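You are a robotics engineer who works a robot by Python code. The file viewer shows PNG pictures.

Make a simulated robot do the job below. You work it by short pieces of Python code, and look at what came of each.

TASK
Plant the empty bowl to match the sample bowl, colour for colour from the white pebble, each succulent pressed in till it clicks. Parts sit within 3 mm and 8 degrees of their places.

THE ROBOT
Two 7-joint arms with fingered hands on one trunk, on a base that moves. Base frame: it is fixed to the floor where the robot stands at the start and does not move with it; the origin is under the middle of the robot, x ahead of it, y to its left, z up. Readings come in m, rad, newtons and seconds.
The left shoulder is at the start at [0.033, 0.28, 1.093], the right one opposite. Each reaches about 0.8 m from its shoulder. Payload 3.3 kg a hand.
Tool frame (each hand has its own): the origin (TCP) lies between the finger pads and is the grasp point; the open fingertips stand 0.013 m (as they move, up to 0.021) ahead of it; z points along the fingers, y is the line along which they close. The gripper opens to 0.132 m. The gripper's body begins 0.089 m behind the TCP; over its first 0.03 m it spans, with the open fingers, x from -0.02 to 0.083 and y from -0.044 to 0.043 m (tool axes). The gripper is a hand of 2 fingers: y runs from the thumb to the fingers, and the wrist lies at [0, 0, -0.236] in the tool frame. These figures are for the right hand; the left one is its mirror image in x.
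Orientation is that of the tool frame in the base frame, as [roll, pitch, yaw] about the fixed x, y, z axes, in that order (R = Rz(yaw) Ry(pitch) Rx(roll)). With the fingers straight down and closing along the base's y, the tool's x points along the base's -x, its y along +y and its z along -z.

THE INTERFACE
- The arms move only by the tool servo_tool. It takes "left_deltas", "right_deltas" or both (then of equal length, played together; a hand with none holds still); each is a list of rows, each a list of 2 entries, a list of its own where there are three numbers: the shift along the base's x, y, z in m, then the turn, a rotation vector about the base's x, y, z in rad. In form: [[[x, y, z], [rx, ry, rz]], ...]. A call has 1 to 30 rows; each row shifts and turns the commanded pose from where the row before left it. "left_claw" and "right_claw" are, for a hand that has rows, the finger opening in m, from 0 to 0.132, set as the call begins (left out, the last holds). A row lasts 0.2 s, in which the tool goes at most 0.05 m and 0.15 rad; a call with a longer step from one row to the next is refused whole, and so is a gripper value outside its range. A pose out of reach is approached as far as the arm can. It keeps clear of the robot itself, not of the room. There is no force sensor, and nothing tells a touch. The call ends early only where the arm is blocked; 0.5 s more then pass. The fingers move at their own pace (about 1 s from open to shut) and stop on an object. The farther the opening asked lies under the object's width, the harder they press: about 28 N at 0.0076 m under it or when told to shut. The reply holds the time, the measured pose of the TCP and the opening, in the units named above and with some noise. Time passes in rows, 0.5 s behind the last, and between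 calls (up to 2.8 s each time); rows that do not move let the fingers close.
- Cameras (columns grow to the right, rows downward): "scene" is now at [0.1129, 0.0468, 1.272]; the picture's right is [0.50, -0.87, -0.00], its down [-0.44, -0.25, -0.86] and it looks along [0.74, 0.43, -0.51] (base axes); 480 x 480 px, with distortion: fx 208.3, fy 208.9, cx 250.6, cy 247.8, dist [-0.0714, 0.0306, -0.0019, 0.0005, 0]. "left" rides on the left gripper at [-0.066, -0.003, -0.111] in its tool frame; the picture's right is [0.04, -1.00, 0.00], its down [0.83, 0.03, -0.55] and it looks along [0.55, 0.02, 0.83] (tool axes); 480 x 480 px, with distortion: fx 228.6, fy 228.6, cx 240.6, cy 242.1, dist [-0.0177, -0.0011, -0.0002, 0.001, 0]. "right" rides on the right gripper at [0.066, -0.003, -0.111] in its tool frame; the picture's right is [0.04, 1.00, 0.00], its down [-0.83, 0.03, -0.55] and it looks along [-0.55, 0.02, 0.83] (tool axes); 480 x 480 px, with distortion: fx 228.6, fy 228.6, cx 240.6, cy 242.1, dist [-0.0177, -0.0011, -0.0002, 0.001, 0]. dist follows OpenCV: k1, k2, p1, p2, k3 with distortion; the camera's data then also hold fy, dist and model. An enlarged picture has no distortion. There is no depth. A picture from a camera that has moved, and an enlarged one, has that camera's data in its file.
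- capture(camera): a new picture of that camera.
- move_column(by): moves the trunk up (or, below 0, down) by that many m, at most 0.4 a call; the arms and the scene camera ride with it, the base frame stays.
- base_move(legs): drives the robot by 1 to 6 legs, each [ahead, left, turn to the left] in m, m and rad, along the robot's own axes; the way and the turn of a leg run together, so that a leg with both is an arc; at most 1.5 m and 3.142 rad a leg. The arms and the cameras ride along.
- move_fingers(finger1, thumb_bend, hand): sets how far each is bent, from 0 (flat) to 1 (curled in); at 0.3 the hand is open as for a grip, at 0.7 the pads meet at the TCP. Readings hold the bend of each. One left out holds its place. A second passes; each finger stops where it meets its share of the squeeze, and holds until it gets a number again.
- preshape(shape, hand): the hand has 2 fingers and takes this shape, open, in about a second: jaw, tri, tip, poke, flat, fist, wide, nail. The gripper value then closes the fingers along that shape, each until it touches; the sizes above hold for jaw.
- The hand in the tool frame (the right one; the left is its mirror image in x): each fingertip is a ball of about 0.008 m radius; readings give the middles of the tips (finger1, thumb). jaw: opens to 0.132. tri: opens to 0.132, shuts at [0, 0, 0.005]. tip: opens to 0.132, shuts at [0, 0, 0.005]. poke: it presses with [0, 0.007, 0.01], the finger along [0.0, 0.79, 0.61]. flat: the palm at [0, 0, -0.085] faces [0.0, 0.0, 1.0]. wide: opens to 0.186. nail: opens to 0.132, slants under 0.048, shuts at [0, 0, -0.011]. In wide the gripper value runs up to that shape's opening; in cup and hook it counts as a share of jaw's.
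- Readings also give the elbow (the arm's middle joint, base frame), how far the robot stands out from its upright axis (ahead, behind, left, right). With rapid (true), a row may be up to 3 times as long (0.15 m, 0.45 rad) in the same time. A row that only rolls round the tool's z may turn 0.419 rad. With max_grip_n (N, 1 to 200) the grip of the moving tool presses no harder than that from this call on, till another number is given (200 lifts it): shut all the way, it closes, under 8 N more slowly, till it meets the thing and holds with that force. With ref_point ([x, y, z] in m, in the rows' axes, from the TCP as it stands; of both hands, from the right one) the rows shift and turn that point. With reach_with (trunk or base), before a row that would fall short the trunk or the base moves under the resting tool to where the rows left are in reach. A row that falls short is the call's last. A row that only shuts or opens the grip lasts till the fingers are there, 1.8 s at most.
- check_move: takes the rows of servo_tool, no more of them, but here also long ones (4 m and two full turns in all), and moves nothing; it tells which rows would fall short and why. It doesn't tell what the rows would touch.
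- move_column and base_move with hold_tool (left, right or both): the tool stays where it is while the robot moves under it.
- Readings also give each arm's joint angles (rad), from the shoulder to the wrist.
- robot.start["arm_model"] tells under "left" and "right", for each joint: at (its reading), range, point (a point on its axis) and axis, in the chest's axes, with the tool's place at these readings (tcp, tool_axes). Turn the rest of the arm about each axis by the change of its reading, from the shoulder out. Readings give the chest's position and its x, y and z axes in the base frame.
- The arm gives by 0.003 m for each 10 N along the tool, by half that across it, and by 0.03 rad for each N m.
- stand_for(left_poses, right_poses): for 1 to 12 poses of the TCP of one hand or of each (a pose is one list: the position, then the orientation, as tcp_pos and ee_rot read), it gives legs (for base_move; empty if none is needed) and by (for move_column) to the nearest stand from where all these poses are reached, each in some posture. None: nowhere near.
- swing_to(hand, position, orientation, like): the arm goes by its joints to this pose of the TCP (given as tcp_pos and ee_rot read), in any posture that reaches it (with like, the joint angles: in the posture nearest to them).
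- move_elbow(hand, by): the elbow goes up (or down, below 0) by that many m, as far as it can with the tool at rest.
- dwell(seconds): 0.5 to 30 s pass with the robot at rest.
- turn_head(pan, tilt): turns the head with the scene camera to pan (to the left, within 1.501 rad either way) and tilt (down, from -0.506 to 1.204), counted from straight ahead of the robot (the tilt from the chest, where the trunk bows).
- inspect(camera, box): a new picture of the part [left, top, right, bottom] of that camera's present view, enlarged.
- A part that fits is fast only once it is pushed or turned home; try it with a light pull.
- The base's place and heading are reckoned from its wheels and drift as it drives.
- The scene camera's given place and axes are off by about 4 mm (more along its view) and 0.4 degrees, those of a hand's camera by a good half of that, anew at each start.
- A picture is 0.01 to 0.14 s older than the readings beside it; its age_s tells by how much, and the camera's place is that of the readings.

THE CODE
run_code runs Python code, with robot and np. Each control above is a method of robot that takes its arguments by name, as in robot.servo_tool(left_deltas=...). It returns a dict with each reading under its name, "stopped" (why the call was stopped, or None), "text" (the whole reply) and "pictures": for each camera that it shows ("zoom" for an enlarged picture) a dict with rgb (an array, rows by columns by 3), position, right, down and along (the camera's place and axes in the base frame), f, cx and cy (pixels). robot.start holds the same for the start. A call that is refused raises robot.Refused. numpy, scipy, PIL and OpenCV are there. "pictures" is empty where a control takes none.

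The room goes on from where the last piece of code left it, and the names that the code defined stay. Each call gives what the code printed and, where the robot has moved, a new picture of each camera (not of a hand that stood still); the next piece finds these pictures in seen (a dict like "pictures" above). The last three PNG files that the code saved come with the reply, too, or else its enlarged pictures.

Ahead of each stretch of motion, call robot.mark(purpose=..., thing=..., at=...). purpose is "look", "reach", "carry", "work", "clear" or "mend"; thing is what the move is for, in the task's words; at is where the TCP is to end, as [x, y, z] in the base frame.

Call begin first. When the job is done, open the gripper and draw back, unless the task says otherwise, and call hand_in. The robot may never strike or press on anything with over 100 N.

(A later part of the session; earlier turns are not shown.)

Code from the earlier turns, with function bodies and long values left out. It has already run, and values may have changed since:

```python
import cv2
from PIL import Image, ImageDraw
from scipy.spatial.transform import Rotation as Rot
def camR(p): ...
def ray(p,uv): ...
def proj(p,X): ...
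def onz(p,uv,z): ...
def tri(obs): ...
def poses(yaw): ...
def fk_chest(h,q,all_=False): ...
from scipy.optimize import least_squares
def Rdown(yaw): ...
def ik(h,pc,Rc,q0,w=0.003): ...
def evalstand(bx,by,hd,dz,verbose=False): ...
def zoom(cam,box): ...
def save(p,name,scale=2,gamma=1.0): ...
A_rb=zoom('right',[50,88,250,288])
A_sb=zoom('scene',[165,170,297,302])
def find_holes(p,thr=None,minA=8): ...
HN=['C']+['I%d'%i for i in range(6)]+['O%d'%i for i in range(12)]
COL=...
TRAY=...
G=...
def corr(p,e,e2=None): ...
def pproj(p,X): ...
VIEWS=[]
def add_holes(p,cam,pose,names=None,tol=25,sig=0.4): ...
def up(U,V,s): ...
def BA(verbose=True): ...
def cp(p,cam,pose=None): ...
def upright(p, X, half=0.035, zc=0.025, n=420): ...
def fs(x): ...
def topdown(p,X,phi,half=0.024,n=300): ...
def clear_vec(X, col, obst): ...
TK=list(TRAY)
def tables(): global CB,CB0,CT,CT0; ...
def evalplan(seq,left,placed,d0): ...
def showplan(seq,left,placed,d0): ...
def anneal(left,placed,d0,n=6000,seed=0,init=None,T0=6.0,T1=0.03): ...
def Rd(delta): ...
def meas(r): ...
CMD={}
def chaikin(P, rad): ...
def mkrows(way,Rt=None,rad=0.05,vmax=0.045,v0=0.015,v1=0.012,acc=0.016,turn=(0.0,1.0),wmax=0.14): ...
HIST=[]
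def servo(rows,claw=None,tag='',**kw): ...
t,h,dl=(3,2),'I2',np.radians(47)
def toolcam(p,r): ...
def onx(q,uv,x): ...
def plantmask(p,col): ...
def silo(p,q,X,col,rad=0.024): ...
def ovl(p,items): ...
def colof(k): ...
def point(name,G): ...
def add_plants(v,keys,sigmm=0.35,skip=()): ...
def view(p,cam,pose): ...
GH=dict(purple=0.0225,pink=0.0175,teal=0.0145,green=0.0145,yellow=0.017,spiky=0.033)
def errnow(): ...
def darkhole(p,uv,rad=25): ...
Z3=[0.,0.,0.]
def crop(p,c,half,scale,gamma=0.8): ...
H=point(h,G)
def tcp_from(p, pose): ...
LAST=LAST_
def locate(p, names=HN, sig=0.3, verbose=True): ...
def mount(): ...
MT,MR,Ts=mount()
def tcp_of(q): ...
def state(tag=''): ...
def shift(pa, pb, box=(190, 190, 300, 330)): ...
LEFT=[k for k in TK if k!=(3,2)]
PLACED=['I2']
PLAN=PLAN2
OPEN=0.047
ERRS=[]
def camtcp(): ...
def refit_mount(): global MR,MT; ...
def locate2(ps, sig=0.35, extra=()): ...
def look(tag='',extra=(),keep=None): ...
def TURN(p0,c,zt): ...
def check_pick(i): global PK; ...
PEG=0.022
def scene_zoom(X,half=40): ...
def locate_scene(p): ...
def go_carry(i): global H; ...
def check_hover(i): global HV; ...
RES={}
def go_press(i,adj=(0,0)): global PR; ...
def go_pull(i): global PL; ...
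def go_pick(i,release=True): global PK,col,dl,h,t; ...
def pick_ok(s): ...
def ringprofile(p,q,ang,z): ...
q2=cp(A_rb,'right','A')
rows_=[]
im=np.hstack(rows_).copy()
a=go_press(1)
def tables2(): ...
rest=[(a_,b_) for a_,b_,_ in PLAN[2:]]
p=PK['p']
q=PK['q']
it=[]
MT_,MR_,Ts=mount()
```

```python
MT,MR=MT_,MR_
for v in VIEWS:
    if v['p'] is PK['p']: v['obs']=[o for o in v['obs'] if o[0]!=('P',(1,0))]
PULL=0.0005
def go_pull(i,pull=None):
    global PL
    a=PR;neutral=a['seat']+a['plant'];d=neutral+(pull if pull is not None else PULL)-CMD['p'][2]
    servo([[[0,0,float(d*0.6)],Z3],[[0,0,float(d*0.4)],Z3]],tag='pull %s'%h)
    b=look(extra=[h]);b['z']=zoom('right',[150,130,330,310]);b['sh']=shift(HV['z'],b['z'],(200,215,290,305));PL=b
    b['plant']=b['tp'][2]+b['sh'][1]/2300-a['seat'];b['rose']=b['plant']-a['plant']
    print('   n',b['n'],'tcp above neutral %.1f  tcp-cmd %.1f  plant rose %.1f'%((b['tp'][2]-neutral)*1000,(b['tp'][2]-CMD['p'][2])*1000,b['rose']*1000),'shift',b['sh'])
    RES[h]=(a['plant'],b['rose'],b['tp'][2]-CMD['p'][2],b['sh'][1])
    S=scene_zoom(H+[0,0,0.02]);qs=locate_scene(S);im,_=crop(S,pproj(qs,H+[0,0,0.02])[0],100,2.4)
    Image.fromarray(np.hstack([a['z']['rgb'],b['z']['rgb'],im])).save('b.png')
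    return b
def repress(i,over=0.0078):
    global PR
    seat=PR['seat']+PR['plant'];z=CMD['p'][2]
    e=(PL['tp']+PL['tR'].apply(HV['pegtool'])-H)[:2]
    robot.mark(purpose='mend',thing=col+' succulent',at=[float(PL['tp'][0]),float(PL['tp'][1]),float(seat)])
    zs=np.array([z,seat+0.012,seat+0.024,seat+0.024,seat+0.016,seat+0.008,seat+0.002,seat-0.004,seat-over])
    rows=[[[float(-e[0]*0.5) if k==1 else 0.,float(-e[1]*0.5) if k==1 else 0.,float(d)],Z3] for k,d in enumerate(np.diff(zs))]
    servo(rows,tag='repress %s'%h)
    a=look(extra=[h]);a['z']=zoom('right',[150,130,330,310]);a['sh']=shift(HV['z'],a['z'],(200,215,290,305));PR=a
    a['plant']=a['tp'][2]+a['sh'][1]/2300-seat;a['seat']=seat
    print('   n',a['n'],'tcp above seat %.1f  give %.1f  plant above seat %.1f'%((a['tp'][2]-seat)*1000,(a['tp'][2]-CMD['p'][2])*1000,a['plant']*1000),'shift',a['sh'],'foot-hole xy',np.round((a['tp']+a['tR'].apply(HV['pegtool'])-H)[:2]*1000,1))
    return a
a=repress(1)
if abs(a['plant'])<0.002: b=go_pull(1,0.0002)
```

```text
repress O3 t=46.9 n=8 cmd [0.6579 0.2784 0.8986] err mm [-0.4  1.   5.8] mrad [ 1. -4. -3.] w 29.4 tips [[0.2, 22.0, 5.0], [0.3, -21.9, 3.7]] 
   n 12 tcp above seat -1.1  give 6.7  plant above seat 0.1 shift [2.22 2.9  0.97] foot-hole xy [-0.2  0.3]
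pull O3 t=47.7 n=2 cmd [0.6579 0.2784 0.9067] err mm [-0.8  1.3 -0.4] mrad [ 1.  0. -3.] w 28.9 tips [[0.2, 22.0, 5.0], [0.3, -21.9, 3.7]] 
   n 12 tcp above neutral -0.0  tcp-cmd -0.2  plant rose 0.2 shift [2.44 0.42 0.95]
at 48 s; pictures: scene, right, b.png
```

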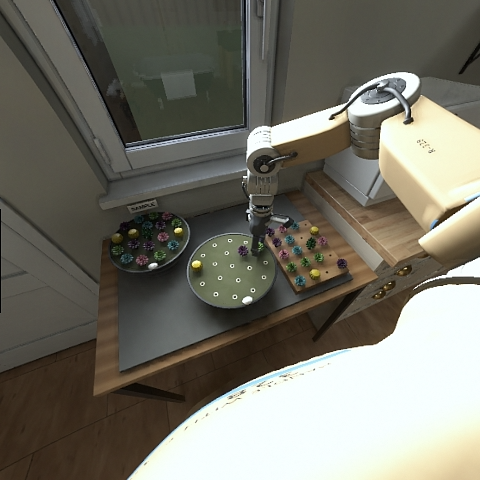

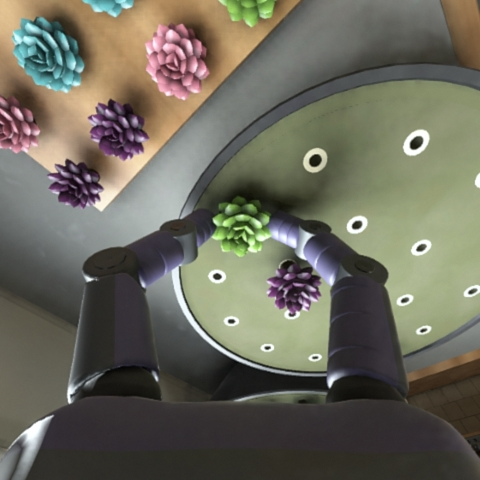

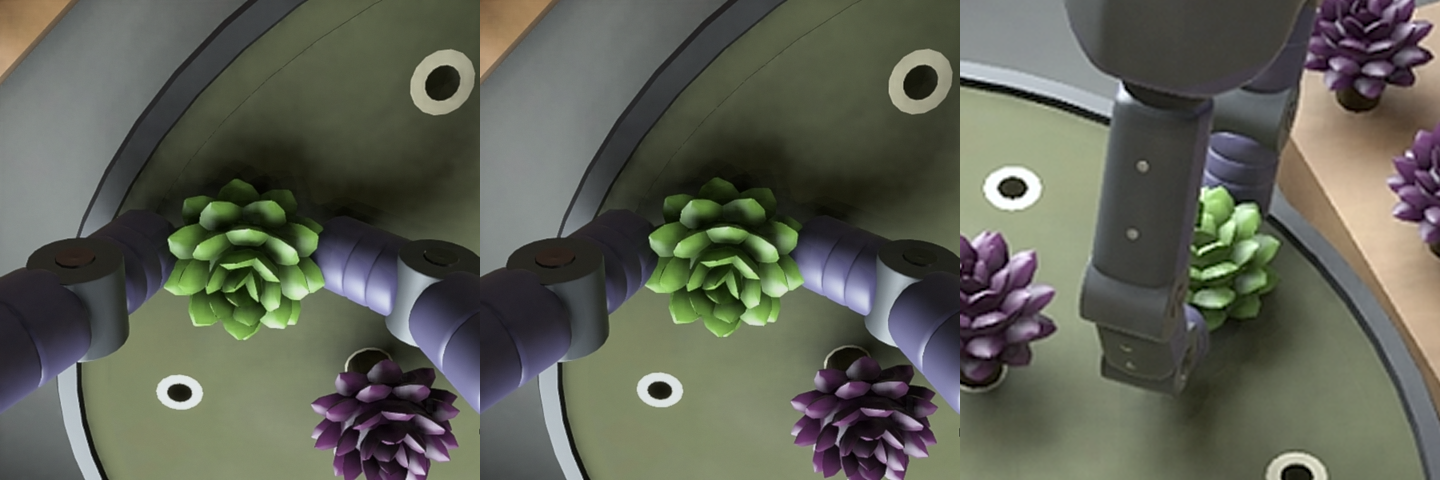

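```python
def locate2(ps,sig=0.35,extra=()):
    obs=[]
    for p in ps:
        q=cp(p,'right');hs_=find_holes(p)
        def inview(X,mg=8):
            if (X-q['position'])@q['along']<0.04: return None
            uv=pproj(q,X)[0];return uv if (uv.min()>mg and uv.max()<479-mg) else None
        for n in HN:
            if n in PLACED or n in extra or not len(hs_): continue
            X=point(n,G);uv=inview(X)
            if uv is None: continue
            d=np.linalg.norm(hs_[:,:2]-uv,axis=1)
            if d.min()<6: obs.append((p,n,hs_[d.argmin(),:2],sig))
        for k in [k for k in TK+[(4,3)] if k not in LEFT and k not in extra]:
            X=point(k,G);uv=inview(X)
            if uv is None: continue
            D=np.linalg.norm(X-q['position']);z=(X-q['position'])@q['along'];rp=0.0035*q['f']/z
            hh=darkhole(p,uv,rp*2.1*D/z)
            if hh is None: continue
            area=np.pi*rp*rp*(q['position'][2]-X[2])/z
            if 0.8<hh[1]/area<1.25 and np.linalg.norm(hh[0]-uv)<rp*0.7: obs.append((p,k,hh[0],0.5))
        for k in list(LEFT)+list(PLACED):
            c=colof(k)
            if c in('yellow','spiky') or k in extra: continue
            if c=='green' and isinstance(k,str): continue
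            X=point(('P',k),G)
            if inview(X) is None: continue
            if (q['position'][2]-X[2])/np.linalg.norm(X-q['position'])<0.74: continue
            s_=silo(p,q,X,c,0.0215)
            if not s_: continue
            lo=dict(purple=14.8,pink=15.6,teal=15.9,green=15.9)[c]
            if not(lo<s_[1]*1000<lo+1.0): continue
            m=s_[2]
            if m[0].any() or m[-1].any() or m[:,0].any() or m[:,-1].any(): continue
            pxmm=1e-3*q['f']/((X-q['position'])@q['along'])
            if np.linalg.norm(s_[0]-pproj(q,X)[0])>2*pxmm: continue
            obs.append((p,('P',k),s_[0],0.6*pxmm))
    sp=np.r_[[.0004]*3,[.0012]*3];qs={id(p):cp(p,'right') for p in ps}
    def f(e):
        qq={k:corr(q,e) for k,q in qs.items()}
        return np.concatenate([(pproj(qq[id(p)],point(n,G))[0]-uv)/s for p,n,uv,s in obs]+[e/sp])
    s=least_squares(f,np.zeros(6),x_scale=1e-3,loss='soft_l1',f_scale=1.5)
    return s.x,obs
BA(1);MT,MR,_=mount()
PL['tp']=look(extra=[h])['tp']
GH.update(teal=0.015,green=0.015);E0=np.array([-0.0005,-0.0009,0.0005]);E1=np.array([-0.0006,0.0005,0.001]);SEAT=0.0013;OVER=0.007
def go_pick(i,release=True):
    global t,h,dl,col,PK
    p0=CMD['p'].copy();zt=0.985 if 'C' in PLACED+[h] else 0.965
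    if release:
        robot.mark(purpose='clear',thing=col+' succulent',at=[float(v) for v in meas(LAST)[0]])
        servo([[Z3,Z3]],claw=OPEN,tag='open');PLACED.append(h)
        o=look(extra=[h]);jump=o['tp'][2]-PL['tp'][2];print('   hand rose on release %.1f mm, free tcp-cmd %.1f'%(jump*1000,(o['tp'][2]-CMD['p'][2])*1000))
        RES[h]=RES[h]+(jump,)
        if jump<0.0007: print('NO CLEAR JUMP');return None
    t,h,dl=PLAN[i];col=TRAY[t];X=point(t,G);tgt=X+[0,0,GH[col]+0.005]
    eR=Rot.from_rotvec([0.003,0.0,-0.001]);c=tgt-E0
    rows=mkrows([[p0[0],p0[1],zt+0.005],[c[0],c[1],zt-0.005],c],eR.inv()*Rd(dl),rad=[(0.030,0.06),(0.07,0.045)],v0=0.014,v1=0.007,acc=0.013,turn=TURN(p0,c,zt))
    ck=robot.check_move(right_deltas=rows)['text']
    if 'every row is in reach' not in ck: print(ck);raise RuntimeError('reach')
    robot.mark(purpose='reach',thing=col+' succulent',at=[float(v) for v in tgt])
    r=servo(rows,tag='reach %s %s'%(t,col))
    return check_pick(i)
s=go_pick(2)
if s and pick_ok(s): s=go_carry(2)
```

```text
{'bx': (0.6283, 0.0007), 'by': (0.3789, 0.0007), 'bz': (0.8888, 0.0019), 'bphi': (3.1783, 0.001), 'r1': (0.0529, 0.0001), 'r2': (0.1018, 0.0001), 'tx': (0.6412, 0.0008), 'ty': (0.1183, 0.0008), 'tz': (0.8352, 0.0019), 'tpsi': (0.0379, 0.0011), 'px': (0.054, 0.0001), 'py': (0.0521, 0.0001), 'hx': (0.1307, 0.0002), 'hy': (0.0998, 0.0002), 'h_purple': (0.0223, 0.0002), 'h_pink': (0.017, 0.0002), 'h_teal': (0.0139, 0.0002), 'h_green': (0.0136, 0.0003)}
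scene [-0.0024 -0.0019  0.0083  0.0001 -0.0004 -0.0019]
right [ 0.0002  0.0025  0.0024  0.0023 -0.0013  0.0061]
left [-0.0008  0.0002  0.0008 -0.0005 -0.0002 -0.0013]
open t=49.1 n=1 cmd [0.6579 0.2784 0.9067] err mm [-2.  -0.2  2.9] mrad [ 2.  1. -3.] w 48.1 tips [[0.3, 32.4, 5.3], [0.7, -31.3, 4.1]] 
   hand rose on release 1.3 mm, free tcp-cmd 1.1
reach (4, 2) teal t=52.5 n=11 cmd [0.7507 0.0973 0.8547] err mm [-1.  -2.3  0.9] mrad [ 2.  3. -1.] w 48.0 tips [[0.3, 32.4, 5.3], [0.7, -31.3, 4.1]] 
   n 0 tcp-target [ 0.2 -1.9 -0.7] tcp-cmd [-0.3 -2.8 -0.2] head in tool [-1.9  0.3  4.3] tilt mrad [-1.  2.  0.] q [1.487, 0.466, -2.382, 0.483, -0.993, 0.674, -1.026]
carry O1 t=56.2 n=13 cmd [0.5602 0.3018 0.9391] err mm [-1.6  1.6  2.3] mrad [0. 3. 1.] w 30.7 tips [[0.6, 22.6, 4.3], [0.0, -22.5, 4.1]] 
   n 9 shift px [-1.11  2.29  0.78] peg in tool [-2.1  0.1 36.3] tips mid y 0.0 peg end-hole [-0.2  0.5 18. ] tcp-cmd [-1.4  1.   4. ]
at 56 s; pictures: scene, right, a.png
```

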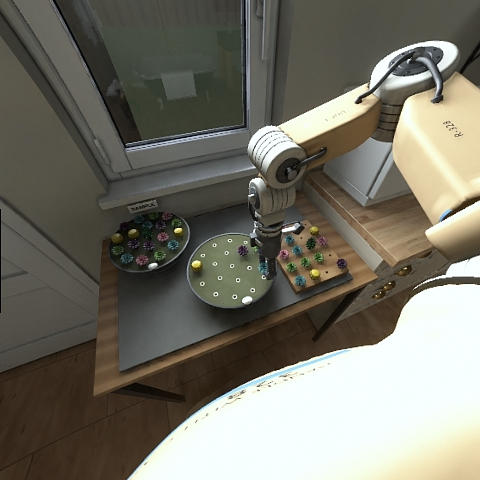

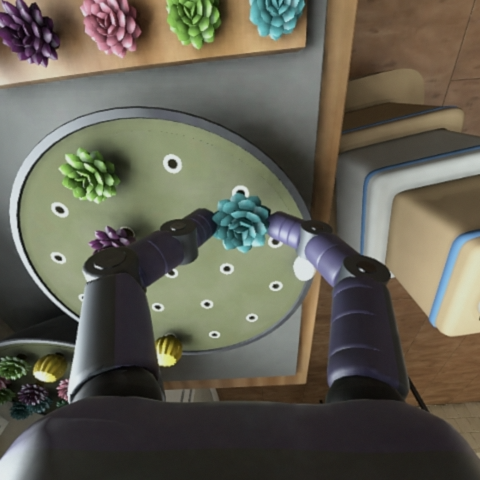

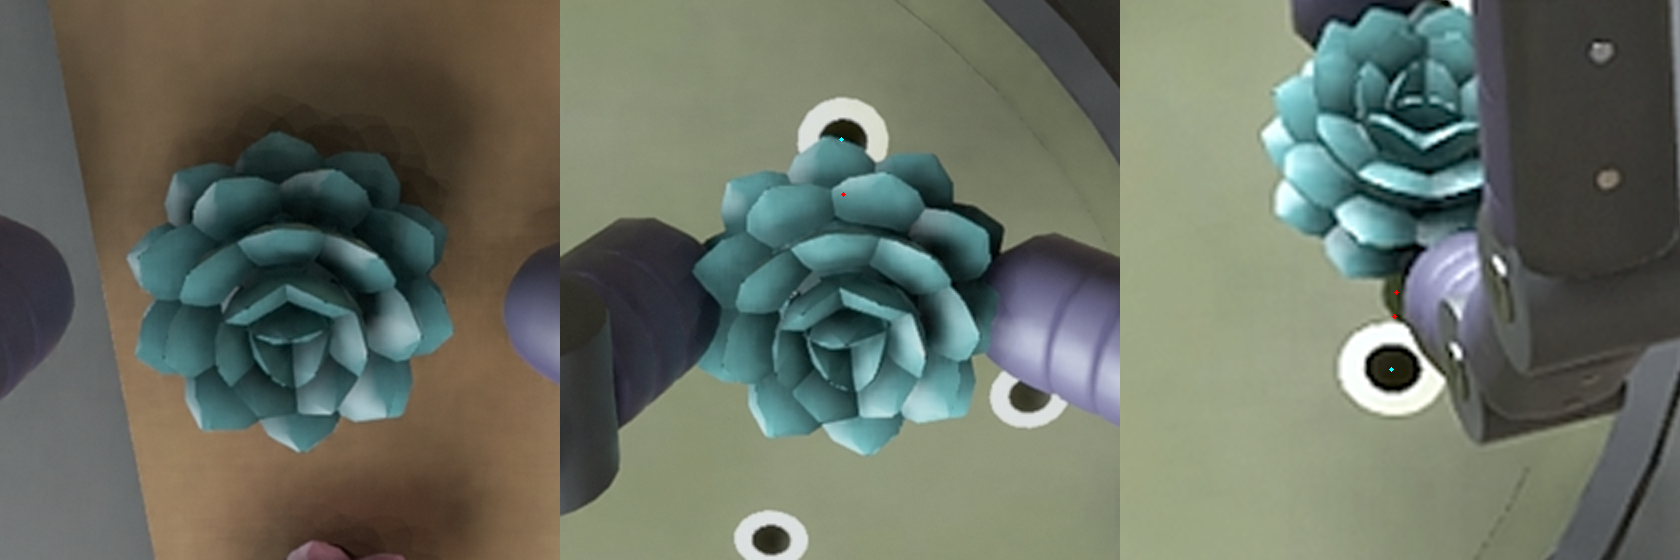

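```python
OVER=0.0075;PULL=0.0006
def go_press(i,adj=(0,0)):
    global PR
    s=HV;off=(H-s['peg'])[:2]+np.array(adj)
    cur=(s['tp']-CMD['p'])[:2];off=off+0.35*(cur-np.array([-0.0007,0.0002]))
    seat=H[2]+s['z0']-SEAT;z=CMD['p'][2]
    zs=np.array([z,min(z-0.002,seat+PEG+0.0035),seat+PEG-0.004,seat+0.010,seat+0.002,seat-0.0035,seat-OVER])
    rows=[[[float(off[0]) if k==0 else 0.,float(off[1]) if k==0 else 0.,float(d)],Z3] for k,d in enumerate(np.diff(zs))]
    robot.mark(purpose='work',thing=col+' succulent',at=[float(s['tp'][0]+off[0]),float(s['tp'][1]+off[1]),float(seat)])
    servo(rows,tag='press %s'%h)
    a=look(extra=[h]);a['z']=zoom('right',[150,130,330,310]);a['sh']=shift(s['z'],a['z'],(200,215,290,305));PR=a
    a['plant']=a['tp'][2]+a['sh'][1]/2300-seat;a['seat']=seat
    print('   n',a['n'],'tcp above seat %.1f  give %.1f  plant above seat %.1f'%((a['tp'][2]-seat)*1000,(a['tp'][2]-CMD['p'][2])*1000,a['plant']*1000),'shift',a['sh'],'foot-hole xy',np.round((a['tp']+a['tR'].apply(s['pegtool'])-H)[:2]*1000,1))
    return a
a=go_press(2)
if abs(a['plant'])<0.002: b=go_pull(2)
```

```text
press O1 t=57.9 n=6 cmd [0.5602 0.3016 0.8993] err mm [-2.7  2.5  7.6] mrad [ 3. -3.  1.] w 30.9 tips [[0.4, 20.8, 4.2], [0.0, -22.5, 4.1]] 
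   n 9 tcp above seat -0.5  give 7.0  plant above seat 1.0 shift [-0.47  3.29  0.96] foot-hole xy [0.5 1.3]
pull O1 t=58.6 n=2 cmd [0.5602 0.3016 0.9084] err mm [-2.2  1.9 -0.5] mrad [ 3. -1.  1.] w 30.5 tips [[0.4, 20.8, 4.2], [0.0, -22.5, 4.1]] 
   n 9 tcp above neutral 0.3  tcp-cmd -0.3  plant rose 0.3 shift [-1.09  0.16  0.98]
at 59 s; pictures: scene, right, b.png
```

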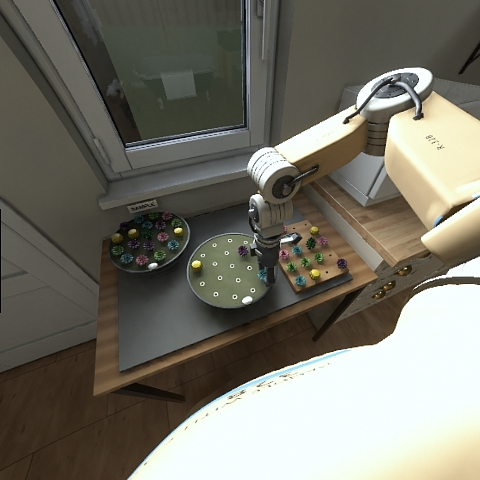

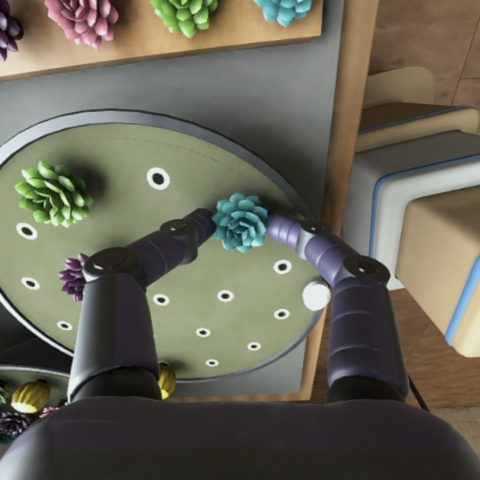

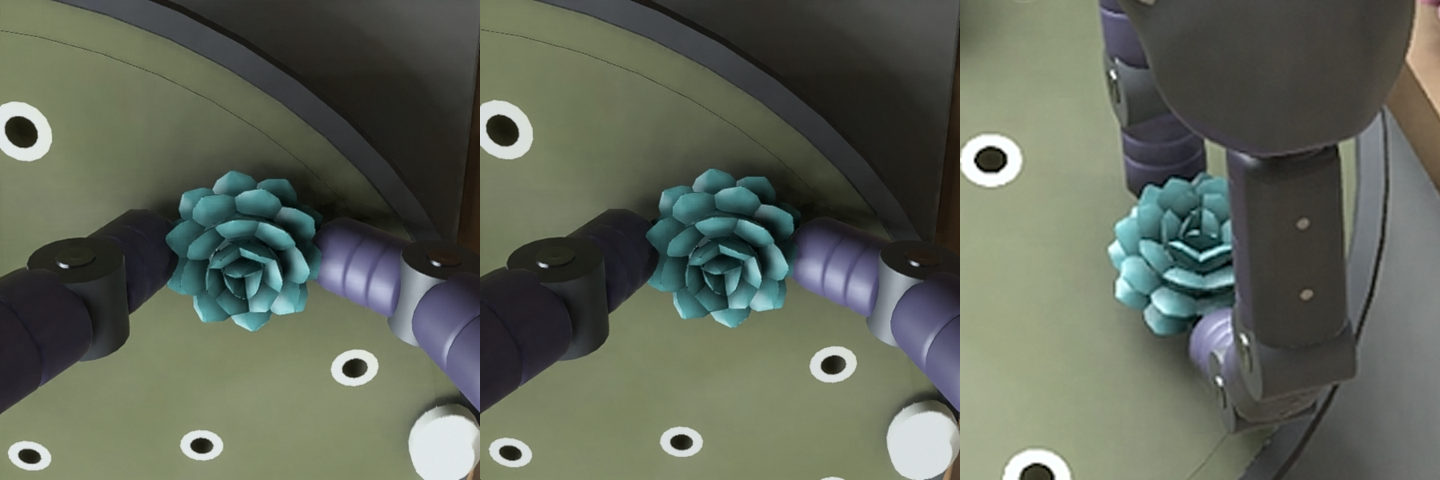

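```python
def check_pick(i):
    global PK
    X=point(t,G);tgt=X+[0,0,GH[col]+0.005]
    s=look(extra=[t],keep='pk%d_%d'%(i,len(HIST)));s['z']=zoom('right',[150,130,330,310]);PK=s
    Xh=X+[0,0,GH[col]];txt=''
    if col not in('yellow','spiky'):
        qz=corr(cp(s['z'],'right'),s['e']);Xp=point(('P',t),G);s_=silo(s['z'],qz,Xp,col,0.0195)
        if s_:
            d=onz(qz,s_[0],Xp[2])-Xp;txt='own outline off %s r %.1f'%(np.round(d[:2]*1000,1),s_[1]*1000)
            lo=dict(purple=14.7,pink=15.4,teal=15.7,green=15.7)[col]
            if lo<s_[1]*1000<lo+1.2 and np.linalg.norm(d)<0.002: Xh=Xh+0.6*d
    s['in_tool']=s['tR'].inv().apply(Xh-s['tp'])
    ERRS.append(('pick',t,dl,s['tp']-CMD['p']))
    print('   n',s['n'],'tcp-target',np.round((s['tp']-tgt)*1000,1),'tcp-cmd',np.round((s['tp']-CMD['p'])*1000,1),'head in tool',np.round(s['in_tool']*1000,1),txt,'tilt mrad',np.round((s['tR']*Rd(dl).inv()).as_rotvec()*1000),'q',LAST['right_joint angles'])
    save(s['z'],'a.png',1.5,0.8)
    return s
E0=np.array([-0.0005,-0.0016,0.0002])
s=go_pick(3)
if s and pick_ok(s): s=go_carry(3)
```

```text
open t=60.4 n=1 cmd [0.5602 0.3016 0.9084] err mm [-0.2  0.2  0.4] mrad [3. 0. 2.] w 47.4 tips [[-0.1, 31.0, 4.6], [0.6, -32.1, 4.0]] 
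   hand rose on release 0.6 mm, free tcp-cmd 0.3
NO CLEAR JUMP
at 60 s; pictures: scene, right, 171_zoom.png
```

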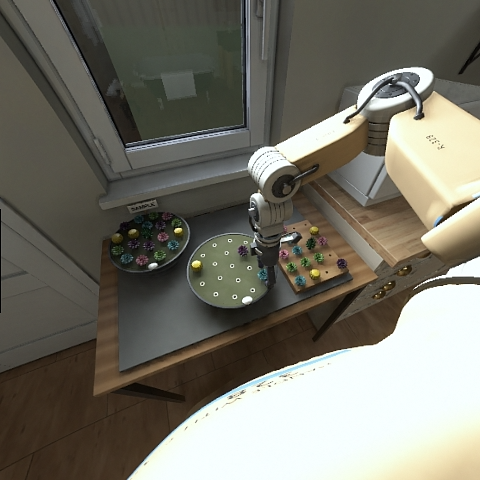

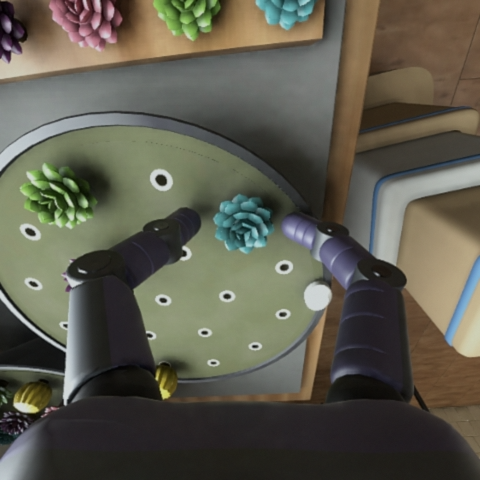

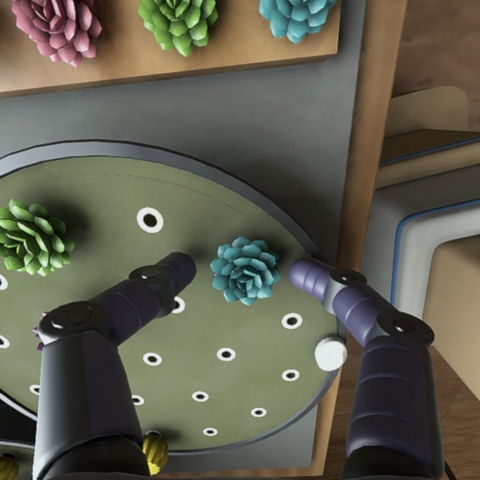

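```python
o=look(extra=[h]);z0_=zoom('right',[150,130,330,310])
def planted(p,q,n):
    X=point(('P',n),G);s_=silo(p,q,X,COL[n],0.0195);return np.round((onz(q,s_[0],X[2])-X)[:2]*1000,1),round(s_[1]*1000,1)
print('standing',planted(z0_,corr(cp(z0_,'right'),o['e']),h))
robot.mark(purpose='work',thing='teal succulent',at=[float(v) for v in o['tp']+[0,0,0.004]])
r=servo([[Z3,Z3],[[0,0,0.002],Z3],[[0,0,0.002],Z3]],claw=0.0,max_grip_n=2,tag='light pull')
b=look(extra=[h]);z1_=zoom('right',[150,130,330,310]);sh=shift(z0_,z1_,(200,215,290,305))
print('hand rose %.1f  tcp-cmd %.1f'%((b['tp'][2]-o['tp'][2])*1000,(b['tp'][2]-CMD['p'][2])*1000),'shift',sh,'plant rose %.1f'%((b['tp'][2]-o['tp'][2])*1000+sh[1]/2.3),'hand moved',np.round(b['tR'].inv().apply(b['tp']-o['tp'])*1000,1))
print('now',planted(z1_,corr(cp(z1_,'right'),b['e']),h))
save(np.hstack([z0_['rgb'],z1_['rgb']]),'a.png',1.5,0.8)
```

```text
standing (array([-0.3, -0.8]), np.float64(16.6))
light pull t=61.9 n=3 cmd [0.5602 0.3016 0.9124] err mm [-1.  -0.2 -1.1] mrad [3. 0. 2.] w 31.4 tips [[-0.1, 23.5, 4.4], [-0.5, -23.3, 6.0]] 
hand rose 2.8  tcp-cmd -0.9 shift [-2.09 -5.17  0.94] plant rose 0.5 hand moved [ 0.4  0.3 -2.8]
now (array([ 0.1, -0.8]), np.float64(16.7))
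at 62 s; pictures: scene, right, a.png
```

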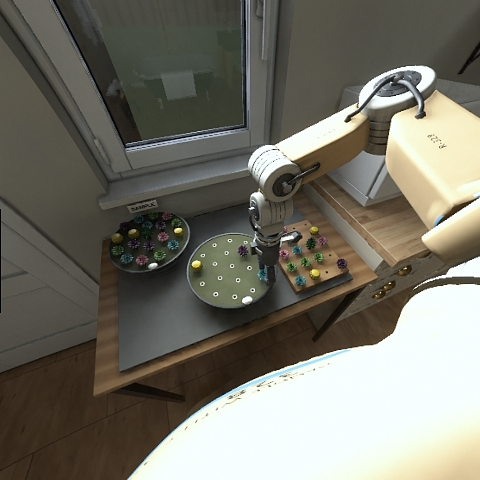

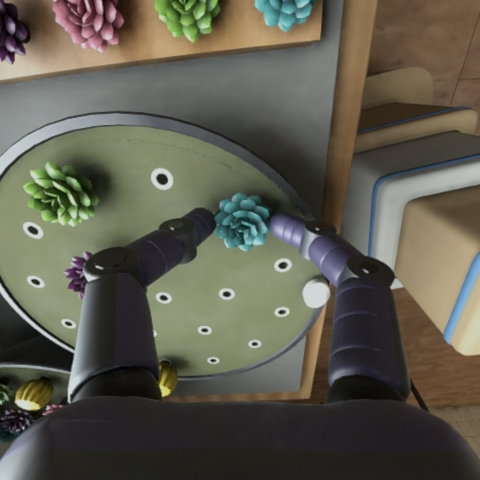

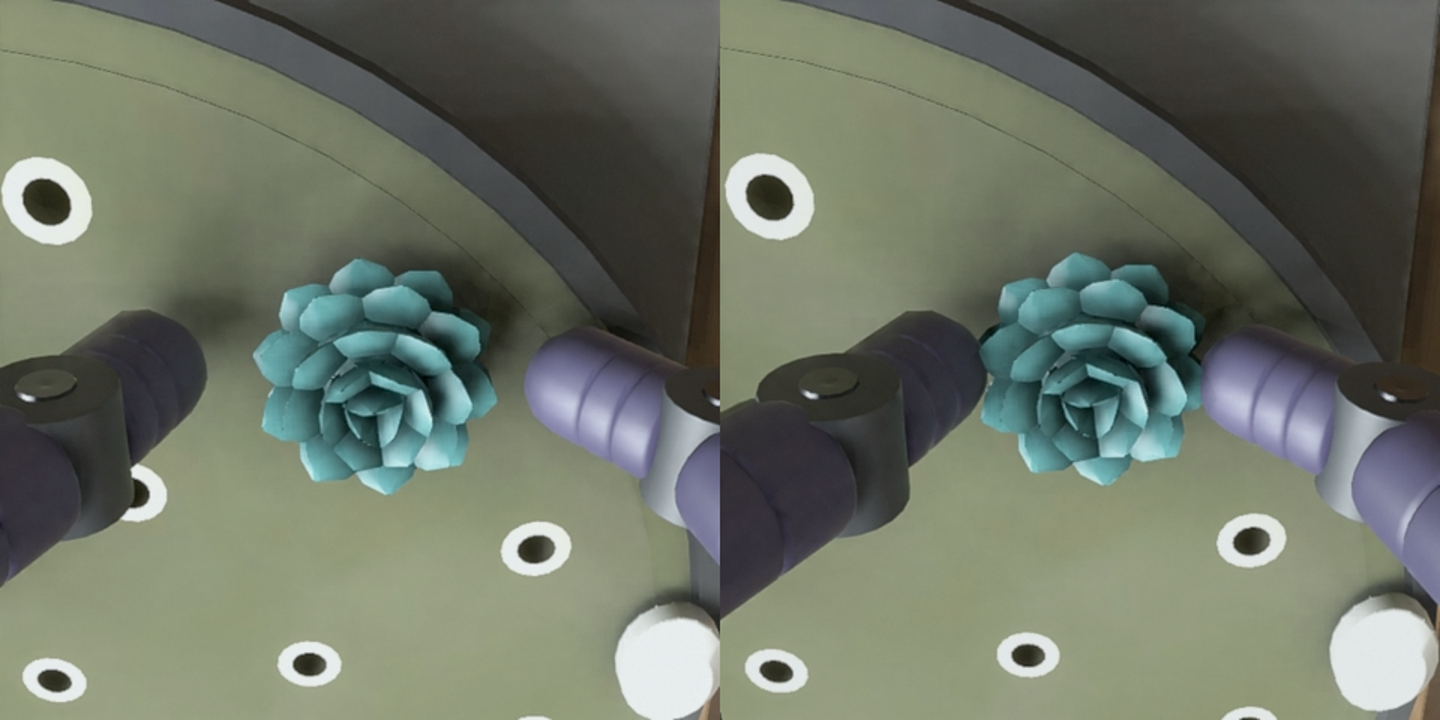

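```python
PLACED.remove(h)
def go_pick(i,release=True):
    global t,h,dl,col,PK
    p0=CMD['p'].copy();zt=0.985 if 'C' in PLACED+[h] else 0.965
    if release:
        robot.mark(purpose='clear',thing=col+' succulent',at=[float(v) for v in meas(LAST)[0]])
        servo([[Z3,Z3]],claw=OPEN,max_grip_n=20,tag='open');PLACED.append(h)
    t,h,dl=PLAN[i];col=TRAY[t];X=point(t,G);tgt=X+[0,0,GH[col]+0.005]
    eR=Rot.from_rotvec([0.003,0.0,-0.001]);c=tgt-E0
    rows=mkrows([[p0[0],p0[1],zt+0.005],[c[0],c[1],zt-0.005],c],eR.inv()*Rd(dl),rad=[(0.030,0.06),(0.07,0.045)],v0=0.014,v1=0.007,acc=0.013,turn=TURN(p0,c,zt))
    ck=robot.check_move(right_deltas=rows)['text']
    if 'every row is in reach' not in ck: print(ck);raise RuntimeError('reach')
    robot.mark(purpose='reach',thing=col+' succulent',at=[float(v) for v in tgt])
    r=servo(rows,tag='reach %s %s'%(t,col))
    return check_pick(i)
def go_press(i,adj=(0,0)):
    global PR
    s=HV;off=(H-s['peg'])[:2]+np.array(adj)
    cur=(s['tp']-CMD['p'])[:2];off=off+0.35*(cur-np.array([-0.0007,0.0002]))
    seat=H[2]+s['z0']-SEAT;z=CMD['p'][2]
    zs=np.array([z,min(z-0.002,seat+PEG+0.0035),seat+PEG-0.004,seat+0.010,seat+0.002,seat-0.004,seat-OVER,seat-OVER,seat-OVER,seat-0.0022])
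    rows=[[[float(off[0]) if k==0 else 0.,float(off[1]) if k==0 else 0.,float(d)],Z3] for k,d in enumerate(np.diff(zs))]
    robot.mark(purpose='work',thing=col+' succulent',at=[float(s['tp'][0]+off[0]),float(s['tp'][1]+off[1]),float(seat)])
    servo(rows,tag='press %s'%h)
    a=look(extra=[h]);a['z']=zoom('right',[150,130,330,310]);a['sh']=shift(s['z'],a['z'],(200,215,290,305));PR=a
    a['plant']=a['tp'][2]+a['sh'][1]/2300-seat;a['seat']=seat
    print('   n',a['n'],'tcp above seat %.1f  tcp-cmd %.1f  plant above seat %.1f'%((a['tp'][2]-seat)*1000,(a['tp'][2]-CMD['p'][2])*1000,a['plant']*1000),'shift',a['sh'],'foot-hole xy',np.round((a['tp']+a['tR'].apply(s['pegtool'])-H)[:2]*1000,1))
    return a
def go_pull(i):
    global PL
    a=PR;d=a['tp'][2]+0.0045-CMD['p'][2]
    robot.mark(purpose='work',thing=col+' succulent',at=[float(v) for v in a['tp']+[0,0,0.004]])
    servo([[[0,0,float(d*0.35)],Z3],[[0,0,float(d*0.35)],Z3],[[0,0,float(d*0.3)],Z3]],claw=0.0,max_grip_n=2,tag='pull %s'%h)
    b=look(extra=[h]);b['z']=zoom('right',[150,130,330,310]);b['sh']=shift(a['z'],b['z'],(200,215,290,305));PL=b
    mv=a['tR'].inv().apply(b['tp']-a['tp'])
    b['rose']=-mv[2]+(b['sh'][1]-4.0*mv[0]*1000)/2300
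    print('   n',b['n'],'hand moved (tool)',np.round(mv*1000,1),'tcp-cmd %.1f  plant rose %.1f'%((b['tp'][2]-CMD['p'][2])*1000,b['rose']*1000),'shift',b['sh'])
    RES[h]=(a['plant'],b['rose'],b['tp'][2]-CMD['p'][2],b['sh'][1])
    S=scene_zoom(H+[0,0,0.02]);qs=locate_scene(S);im,_=crop(S,pproj(qs,H+[0,0,0.02])[0],100,2.4)
    Image.fromarray(np.hstack([a['z']['rgb'],b['z']['rgb'],im])).save('b.png')
    return b
s=go_pick(3)
if s and pick_ok(s): s=go_carry(3)
```

```text
open t=62.9 n=1 cmd [0.5602 0.3016 0.9124] err mm [-1.3 -0.9 -0.1] mrad [3. 0. 2.] w 45.9 tips [[0.5, 31.3, 4.6], [0.1, -31.5, 4.8]] 
reach (3, 3) yellow t=67.5 n=19 cmd [0.6987 0.0439 0.857 ] err mm [-1.4 -0.8  0.3] mrad [ 0. -1.  2.] w 46.2 tips [[0.5, 31.3, 4.6], [0.1, -31.5, 4.8]] 
   n 2 tcp-target [-1.2  1.5 -1.2] tcp-cmd [-1.7 -0.1 -1. ] head in tool [-1.2 -1.5  3.8]  tilt mrad [-0. -1.  3.] q [1.552, 0.84, -2.115, 0.951, -1.075, 0.297, 0.387]
carry O2 t=71.3 n=13 cmd [0.6049 0.2783 0.9406] err mm [-0.8  0.1  0.6] mrad [-2. -1. -0.] w 29.6 tips [[0.2, 22.0, 5.7], [0.2, -21.0, 3.6]] 
   n 16 shift px [16.02  1.1   0.64] peg in tool [-1.4  2.1 37.8] tips mid y 0.5 peg end-hole [-1.3  1.3 14.9] tcp-cmd [-2.   0.6  0.9]
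at 71 s; pictures: scene, right, a.png
```

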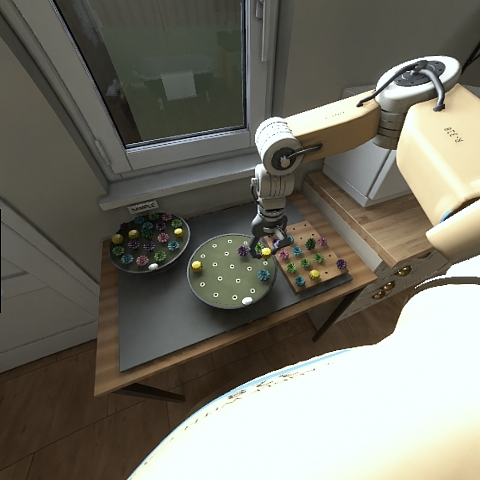

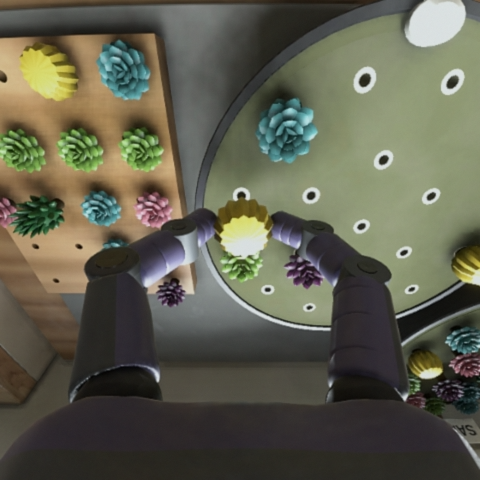

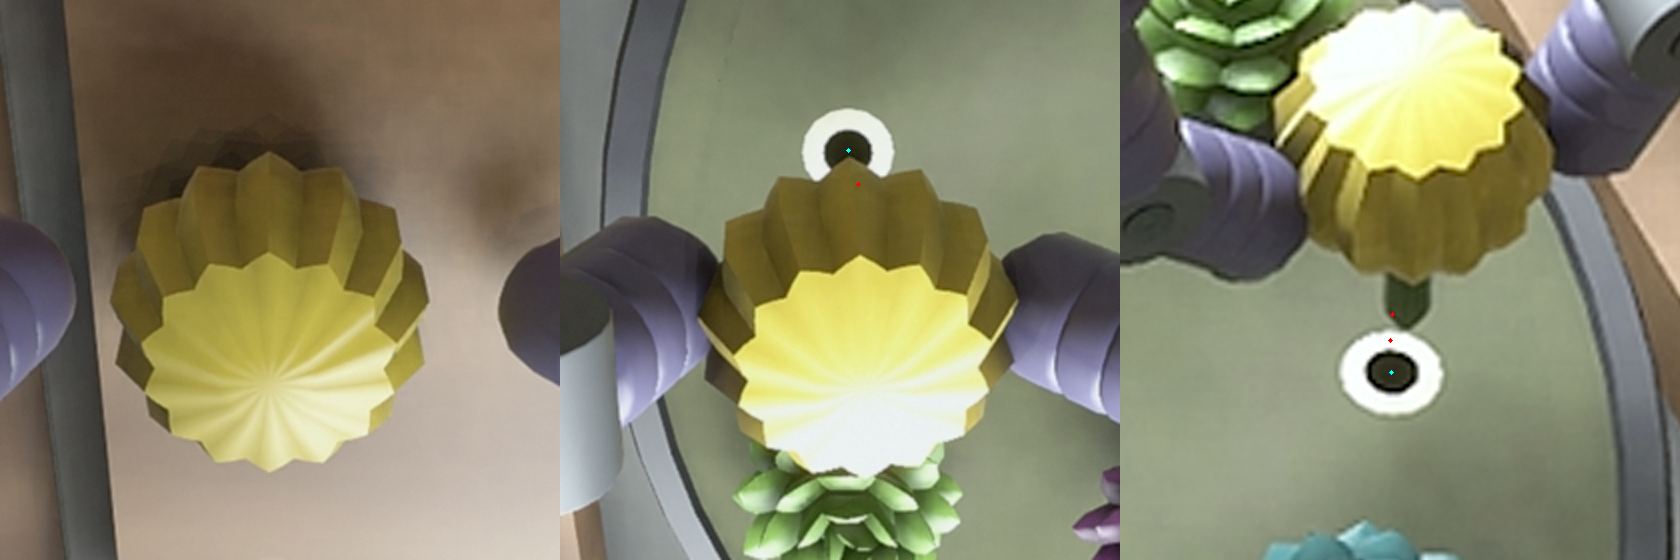

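```python
def see_tip(U,V):
    s=HV;uv=s['g'](U-1120,V);X0=s['peg']-[0,0,0.0055];sd=np.array([.0009,.0009,.0006])
    r=least_squares(lambda d:np.r_[(pproj(s['qs'],X0+d)[0]-uv)/0.6,d/sd],np.zeros(3),x_scale=1e-3)
    s['peg']=s['peg']+r.x;s['pegtool']=s['tR'].inv().apply(s['peg']-s['tp']);s['z0']-=0.5*r.x[2]
    print('   peg corrected by',np.round(r.x*1000,1),'peg end-hole',np.round((s['peg']-H)*1000,1))
def plant_it(i,tip=None):
    if tip: see_tip(*tip)
    a=go_press(i)
    if abs(a['plant'])<0.002: return go_pull(i)
    print('NOT AT SEAT')
b=plant_it(3,(1406,328))
```

```text
peg corrected by [ 0.6 -2.2  0.5] peg end-hole [-0.7 -0.9 15.4]
press O2 t=73.4 n=9 cmd [0.6052 0.2794 0.9058] err mm [-1.1 -0.6  1.4] mrad [-2. -0.  2.] w 30.7 tips [[0.0, 21.3, 3.8], [-0.3, -21.5, 3.8]] 
   n 10 tcp above seat -0.4  tcp-cmd 1.8  plant above seat 0.9 shift [-6.52  3.11  0.97] foot-hole xy [ 0.2 -0.4]
pull O2 t=75.1 n=3 cmd [0.6052 0.2794 0.9121] err mm [ 0.2 -1.6 -0.3] mrad [ 0. -1.  2.] w 29.3 tips [[-0.2, 23.9, 4.7], [0.1, -22.8, 4.9]] 
   n 11 hand moved (tool) [-0.  -0.2 -4.6] tcp-cmd 0.1  plant rose 2.6 shift [ 4.19 -4.62  0.96]
at 75 s; pictures: scene, right, b.png
```

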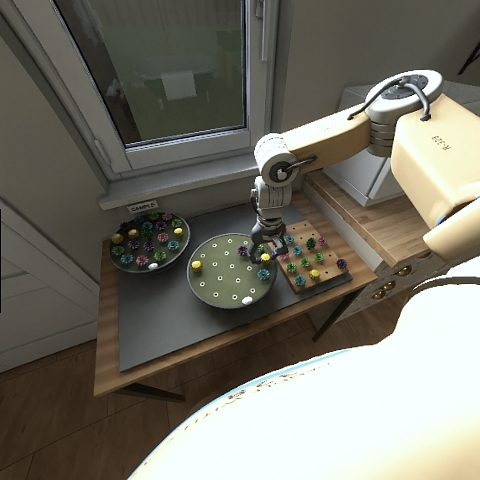

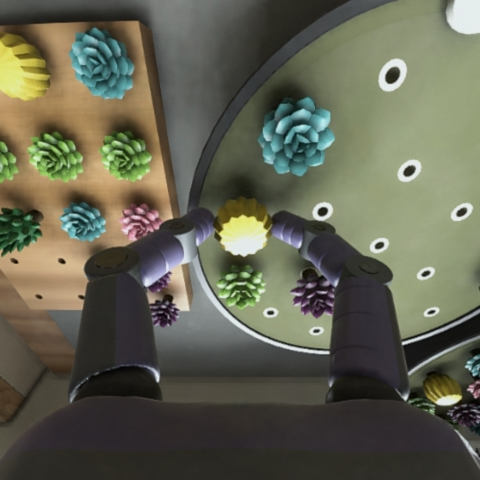

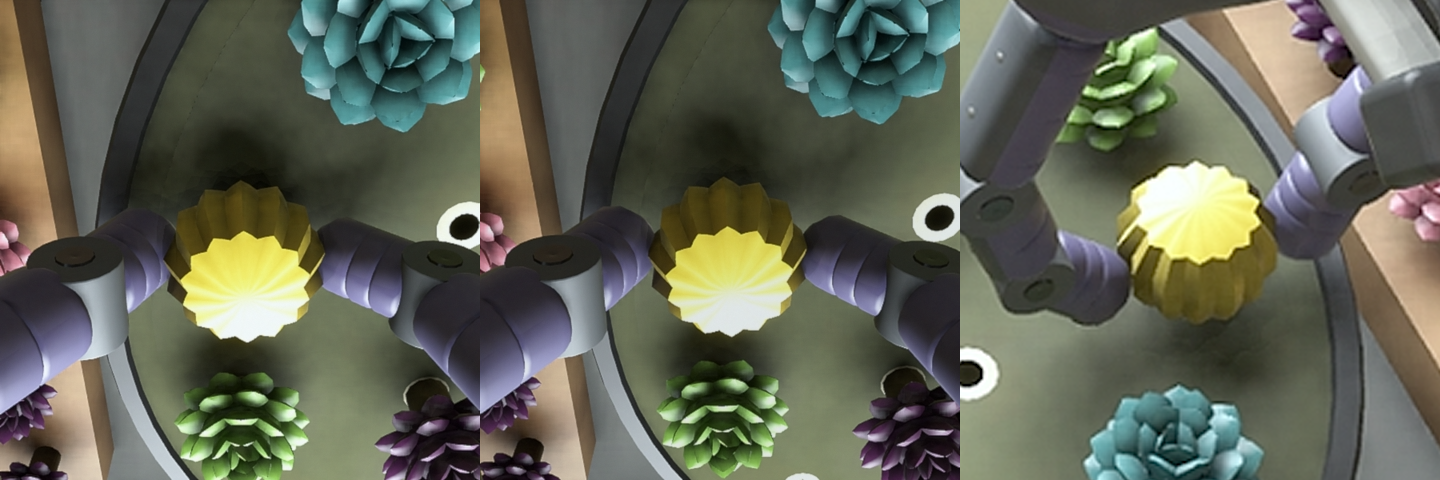

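```python
S=scene_zoom(H+[0,0,0.02]);qs=locate_scene(S);S8=scene_zoom(point('O8',G)+[0,0,0.02]);q8=locate_scene(S8)
def mark_cactus(p,q,X,half=60,sc=4):
    c=pproj(q,X+[0,0,0.018])[0];im,_=crop(p,c,half,sc,1.0)
    for z,r_,cl in [(0.030,0,(255,0,0)),(0.0285,0.0125,(255,0,255)),(0.016,0.0166,(0,255,255))]:
        for a_ in np.linspace(0,2*np.pi,40):
            u=(pproj(q,X+[r_*np.cos(a_),r_*np.sin(a_),z])[0]-c+half)*sc;cv2.circle(im,(int(round(u[0])),int(round(u[1]))),1,cl,-1)
    return im
S01=scene_zoom(point((0,1),G)+[0,0,0.02]);
top=[mark_cactus(S,qs,H),mark_cactus(S8,q8,point('O8',G)),mark_cactus(S01,cp(S01,'scene'),point((0,1),G))]
bot=[mark_cactus(s_['z'],corr(cp(s_['z'],'right'),s_['e']),X,120,2) for s_,X in ((PL,H),(PR,H),(PK,point(t,G)))]
Image.fromarray(np.vstack([np.hstack(top),np.hstack(bot)])).save('a.png')
print(LAST['text'])
```

```text
time: 75.1
left_tcp_pos: [0.4206, 0.721, 1.2467]
left_ee_rot: [3.141, -0.003, -2.944]
left_width: 0.1321
left_shape: jaw
left_bend: [0.3, 0.3]
left_fingertips: [[0.0002, 0.074, 0.0053], [-0.0009, -0.075, 0.0052]]
left_joint angles: [2.693, 0.412, -1.866, 1.894, -1.461, 1.009, -1.761]
left_elbow: [0.2576, 0.8634, 1.5083]
right_tcp_pos: [0.6054, 0.2778, 0.9118]
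right_ee_rot: [-3.139, 0.001, -3.139]
right_width: 0.0293
right_shape: jaw
right_bend: [0.6, 0.62]
right_fingertips: [[-0.0002, 0.0239, 0.0047], [0.0001, -0.0228, 0.0049]]
right_joint angles: [1.765, 0.614, -2.054, 1.822, -1.171, 0.047, 1.374]
right_elbow: [0.5321, 0.1058, 1.2972]
right joints allow a turn about the tool's z of: [1.571, -4.538]
trunk travel left (down, up): [-0.545, 0.216]
robot x, y, heading: [0.1777, 0.4736, 0.197]
stands out: [0.426, 0.3, 0.434, 0.5]
chest position: [0.1844, 0.4735, 1.263]
chest axes: [[0.9806, 0.1954, -0.0146], [-0.1955, 0.9807, 0.0005], [0.0144, 0.0024, 0.9999]]
head pan, tilt: [-0.55, 0.881]
at 75 s; pictures: a.png
```

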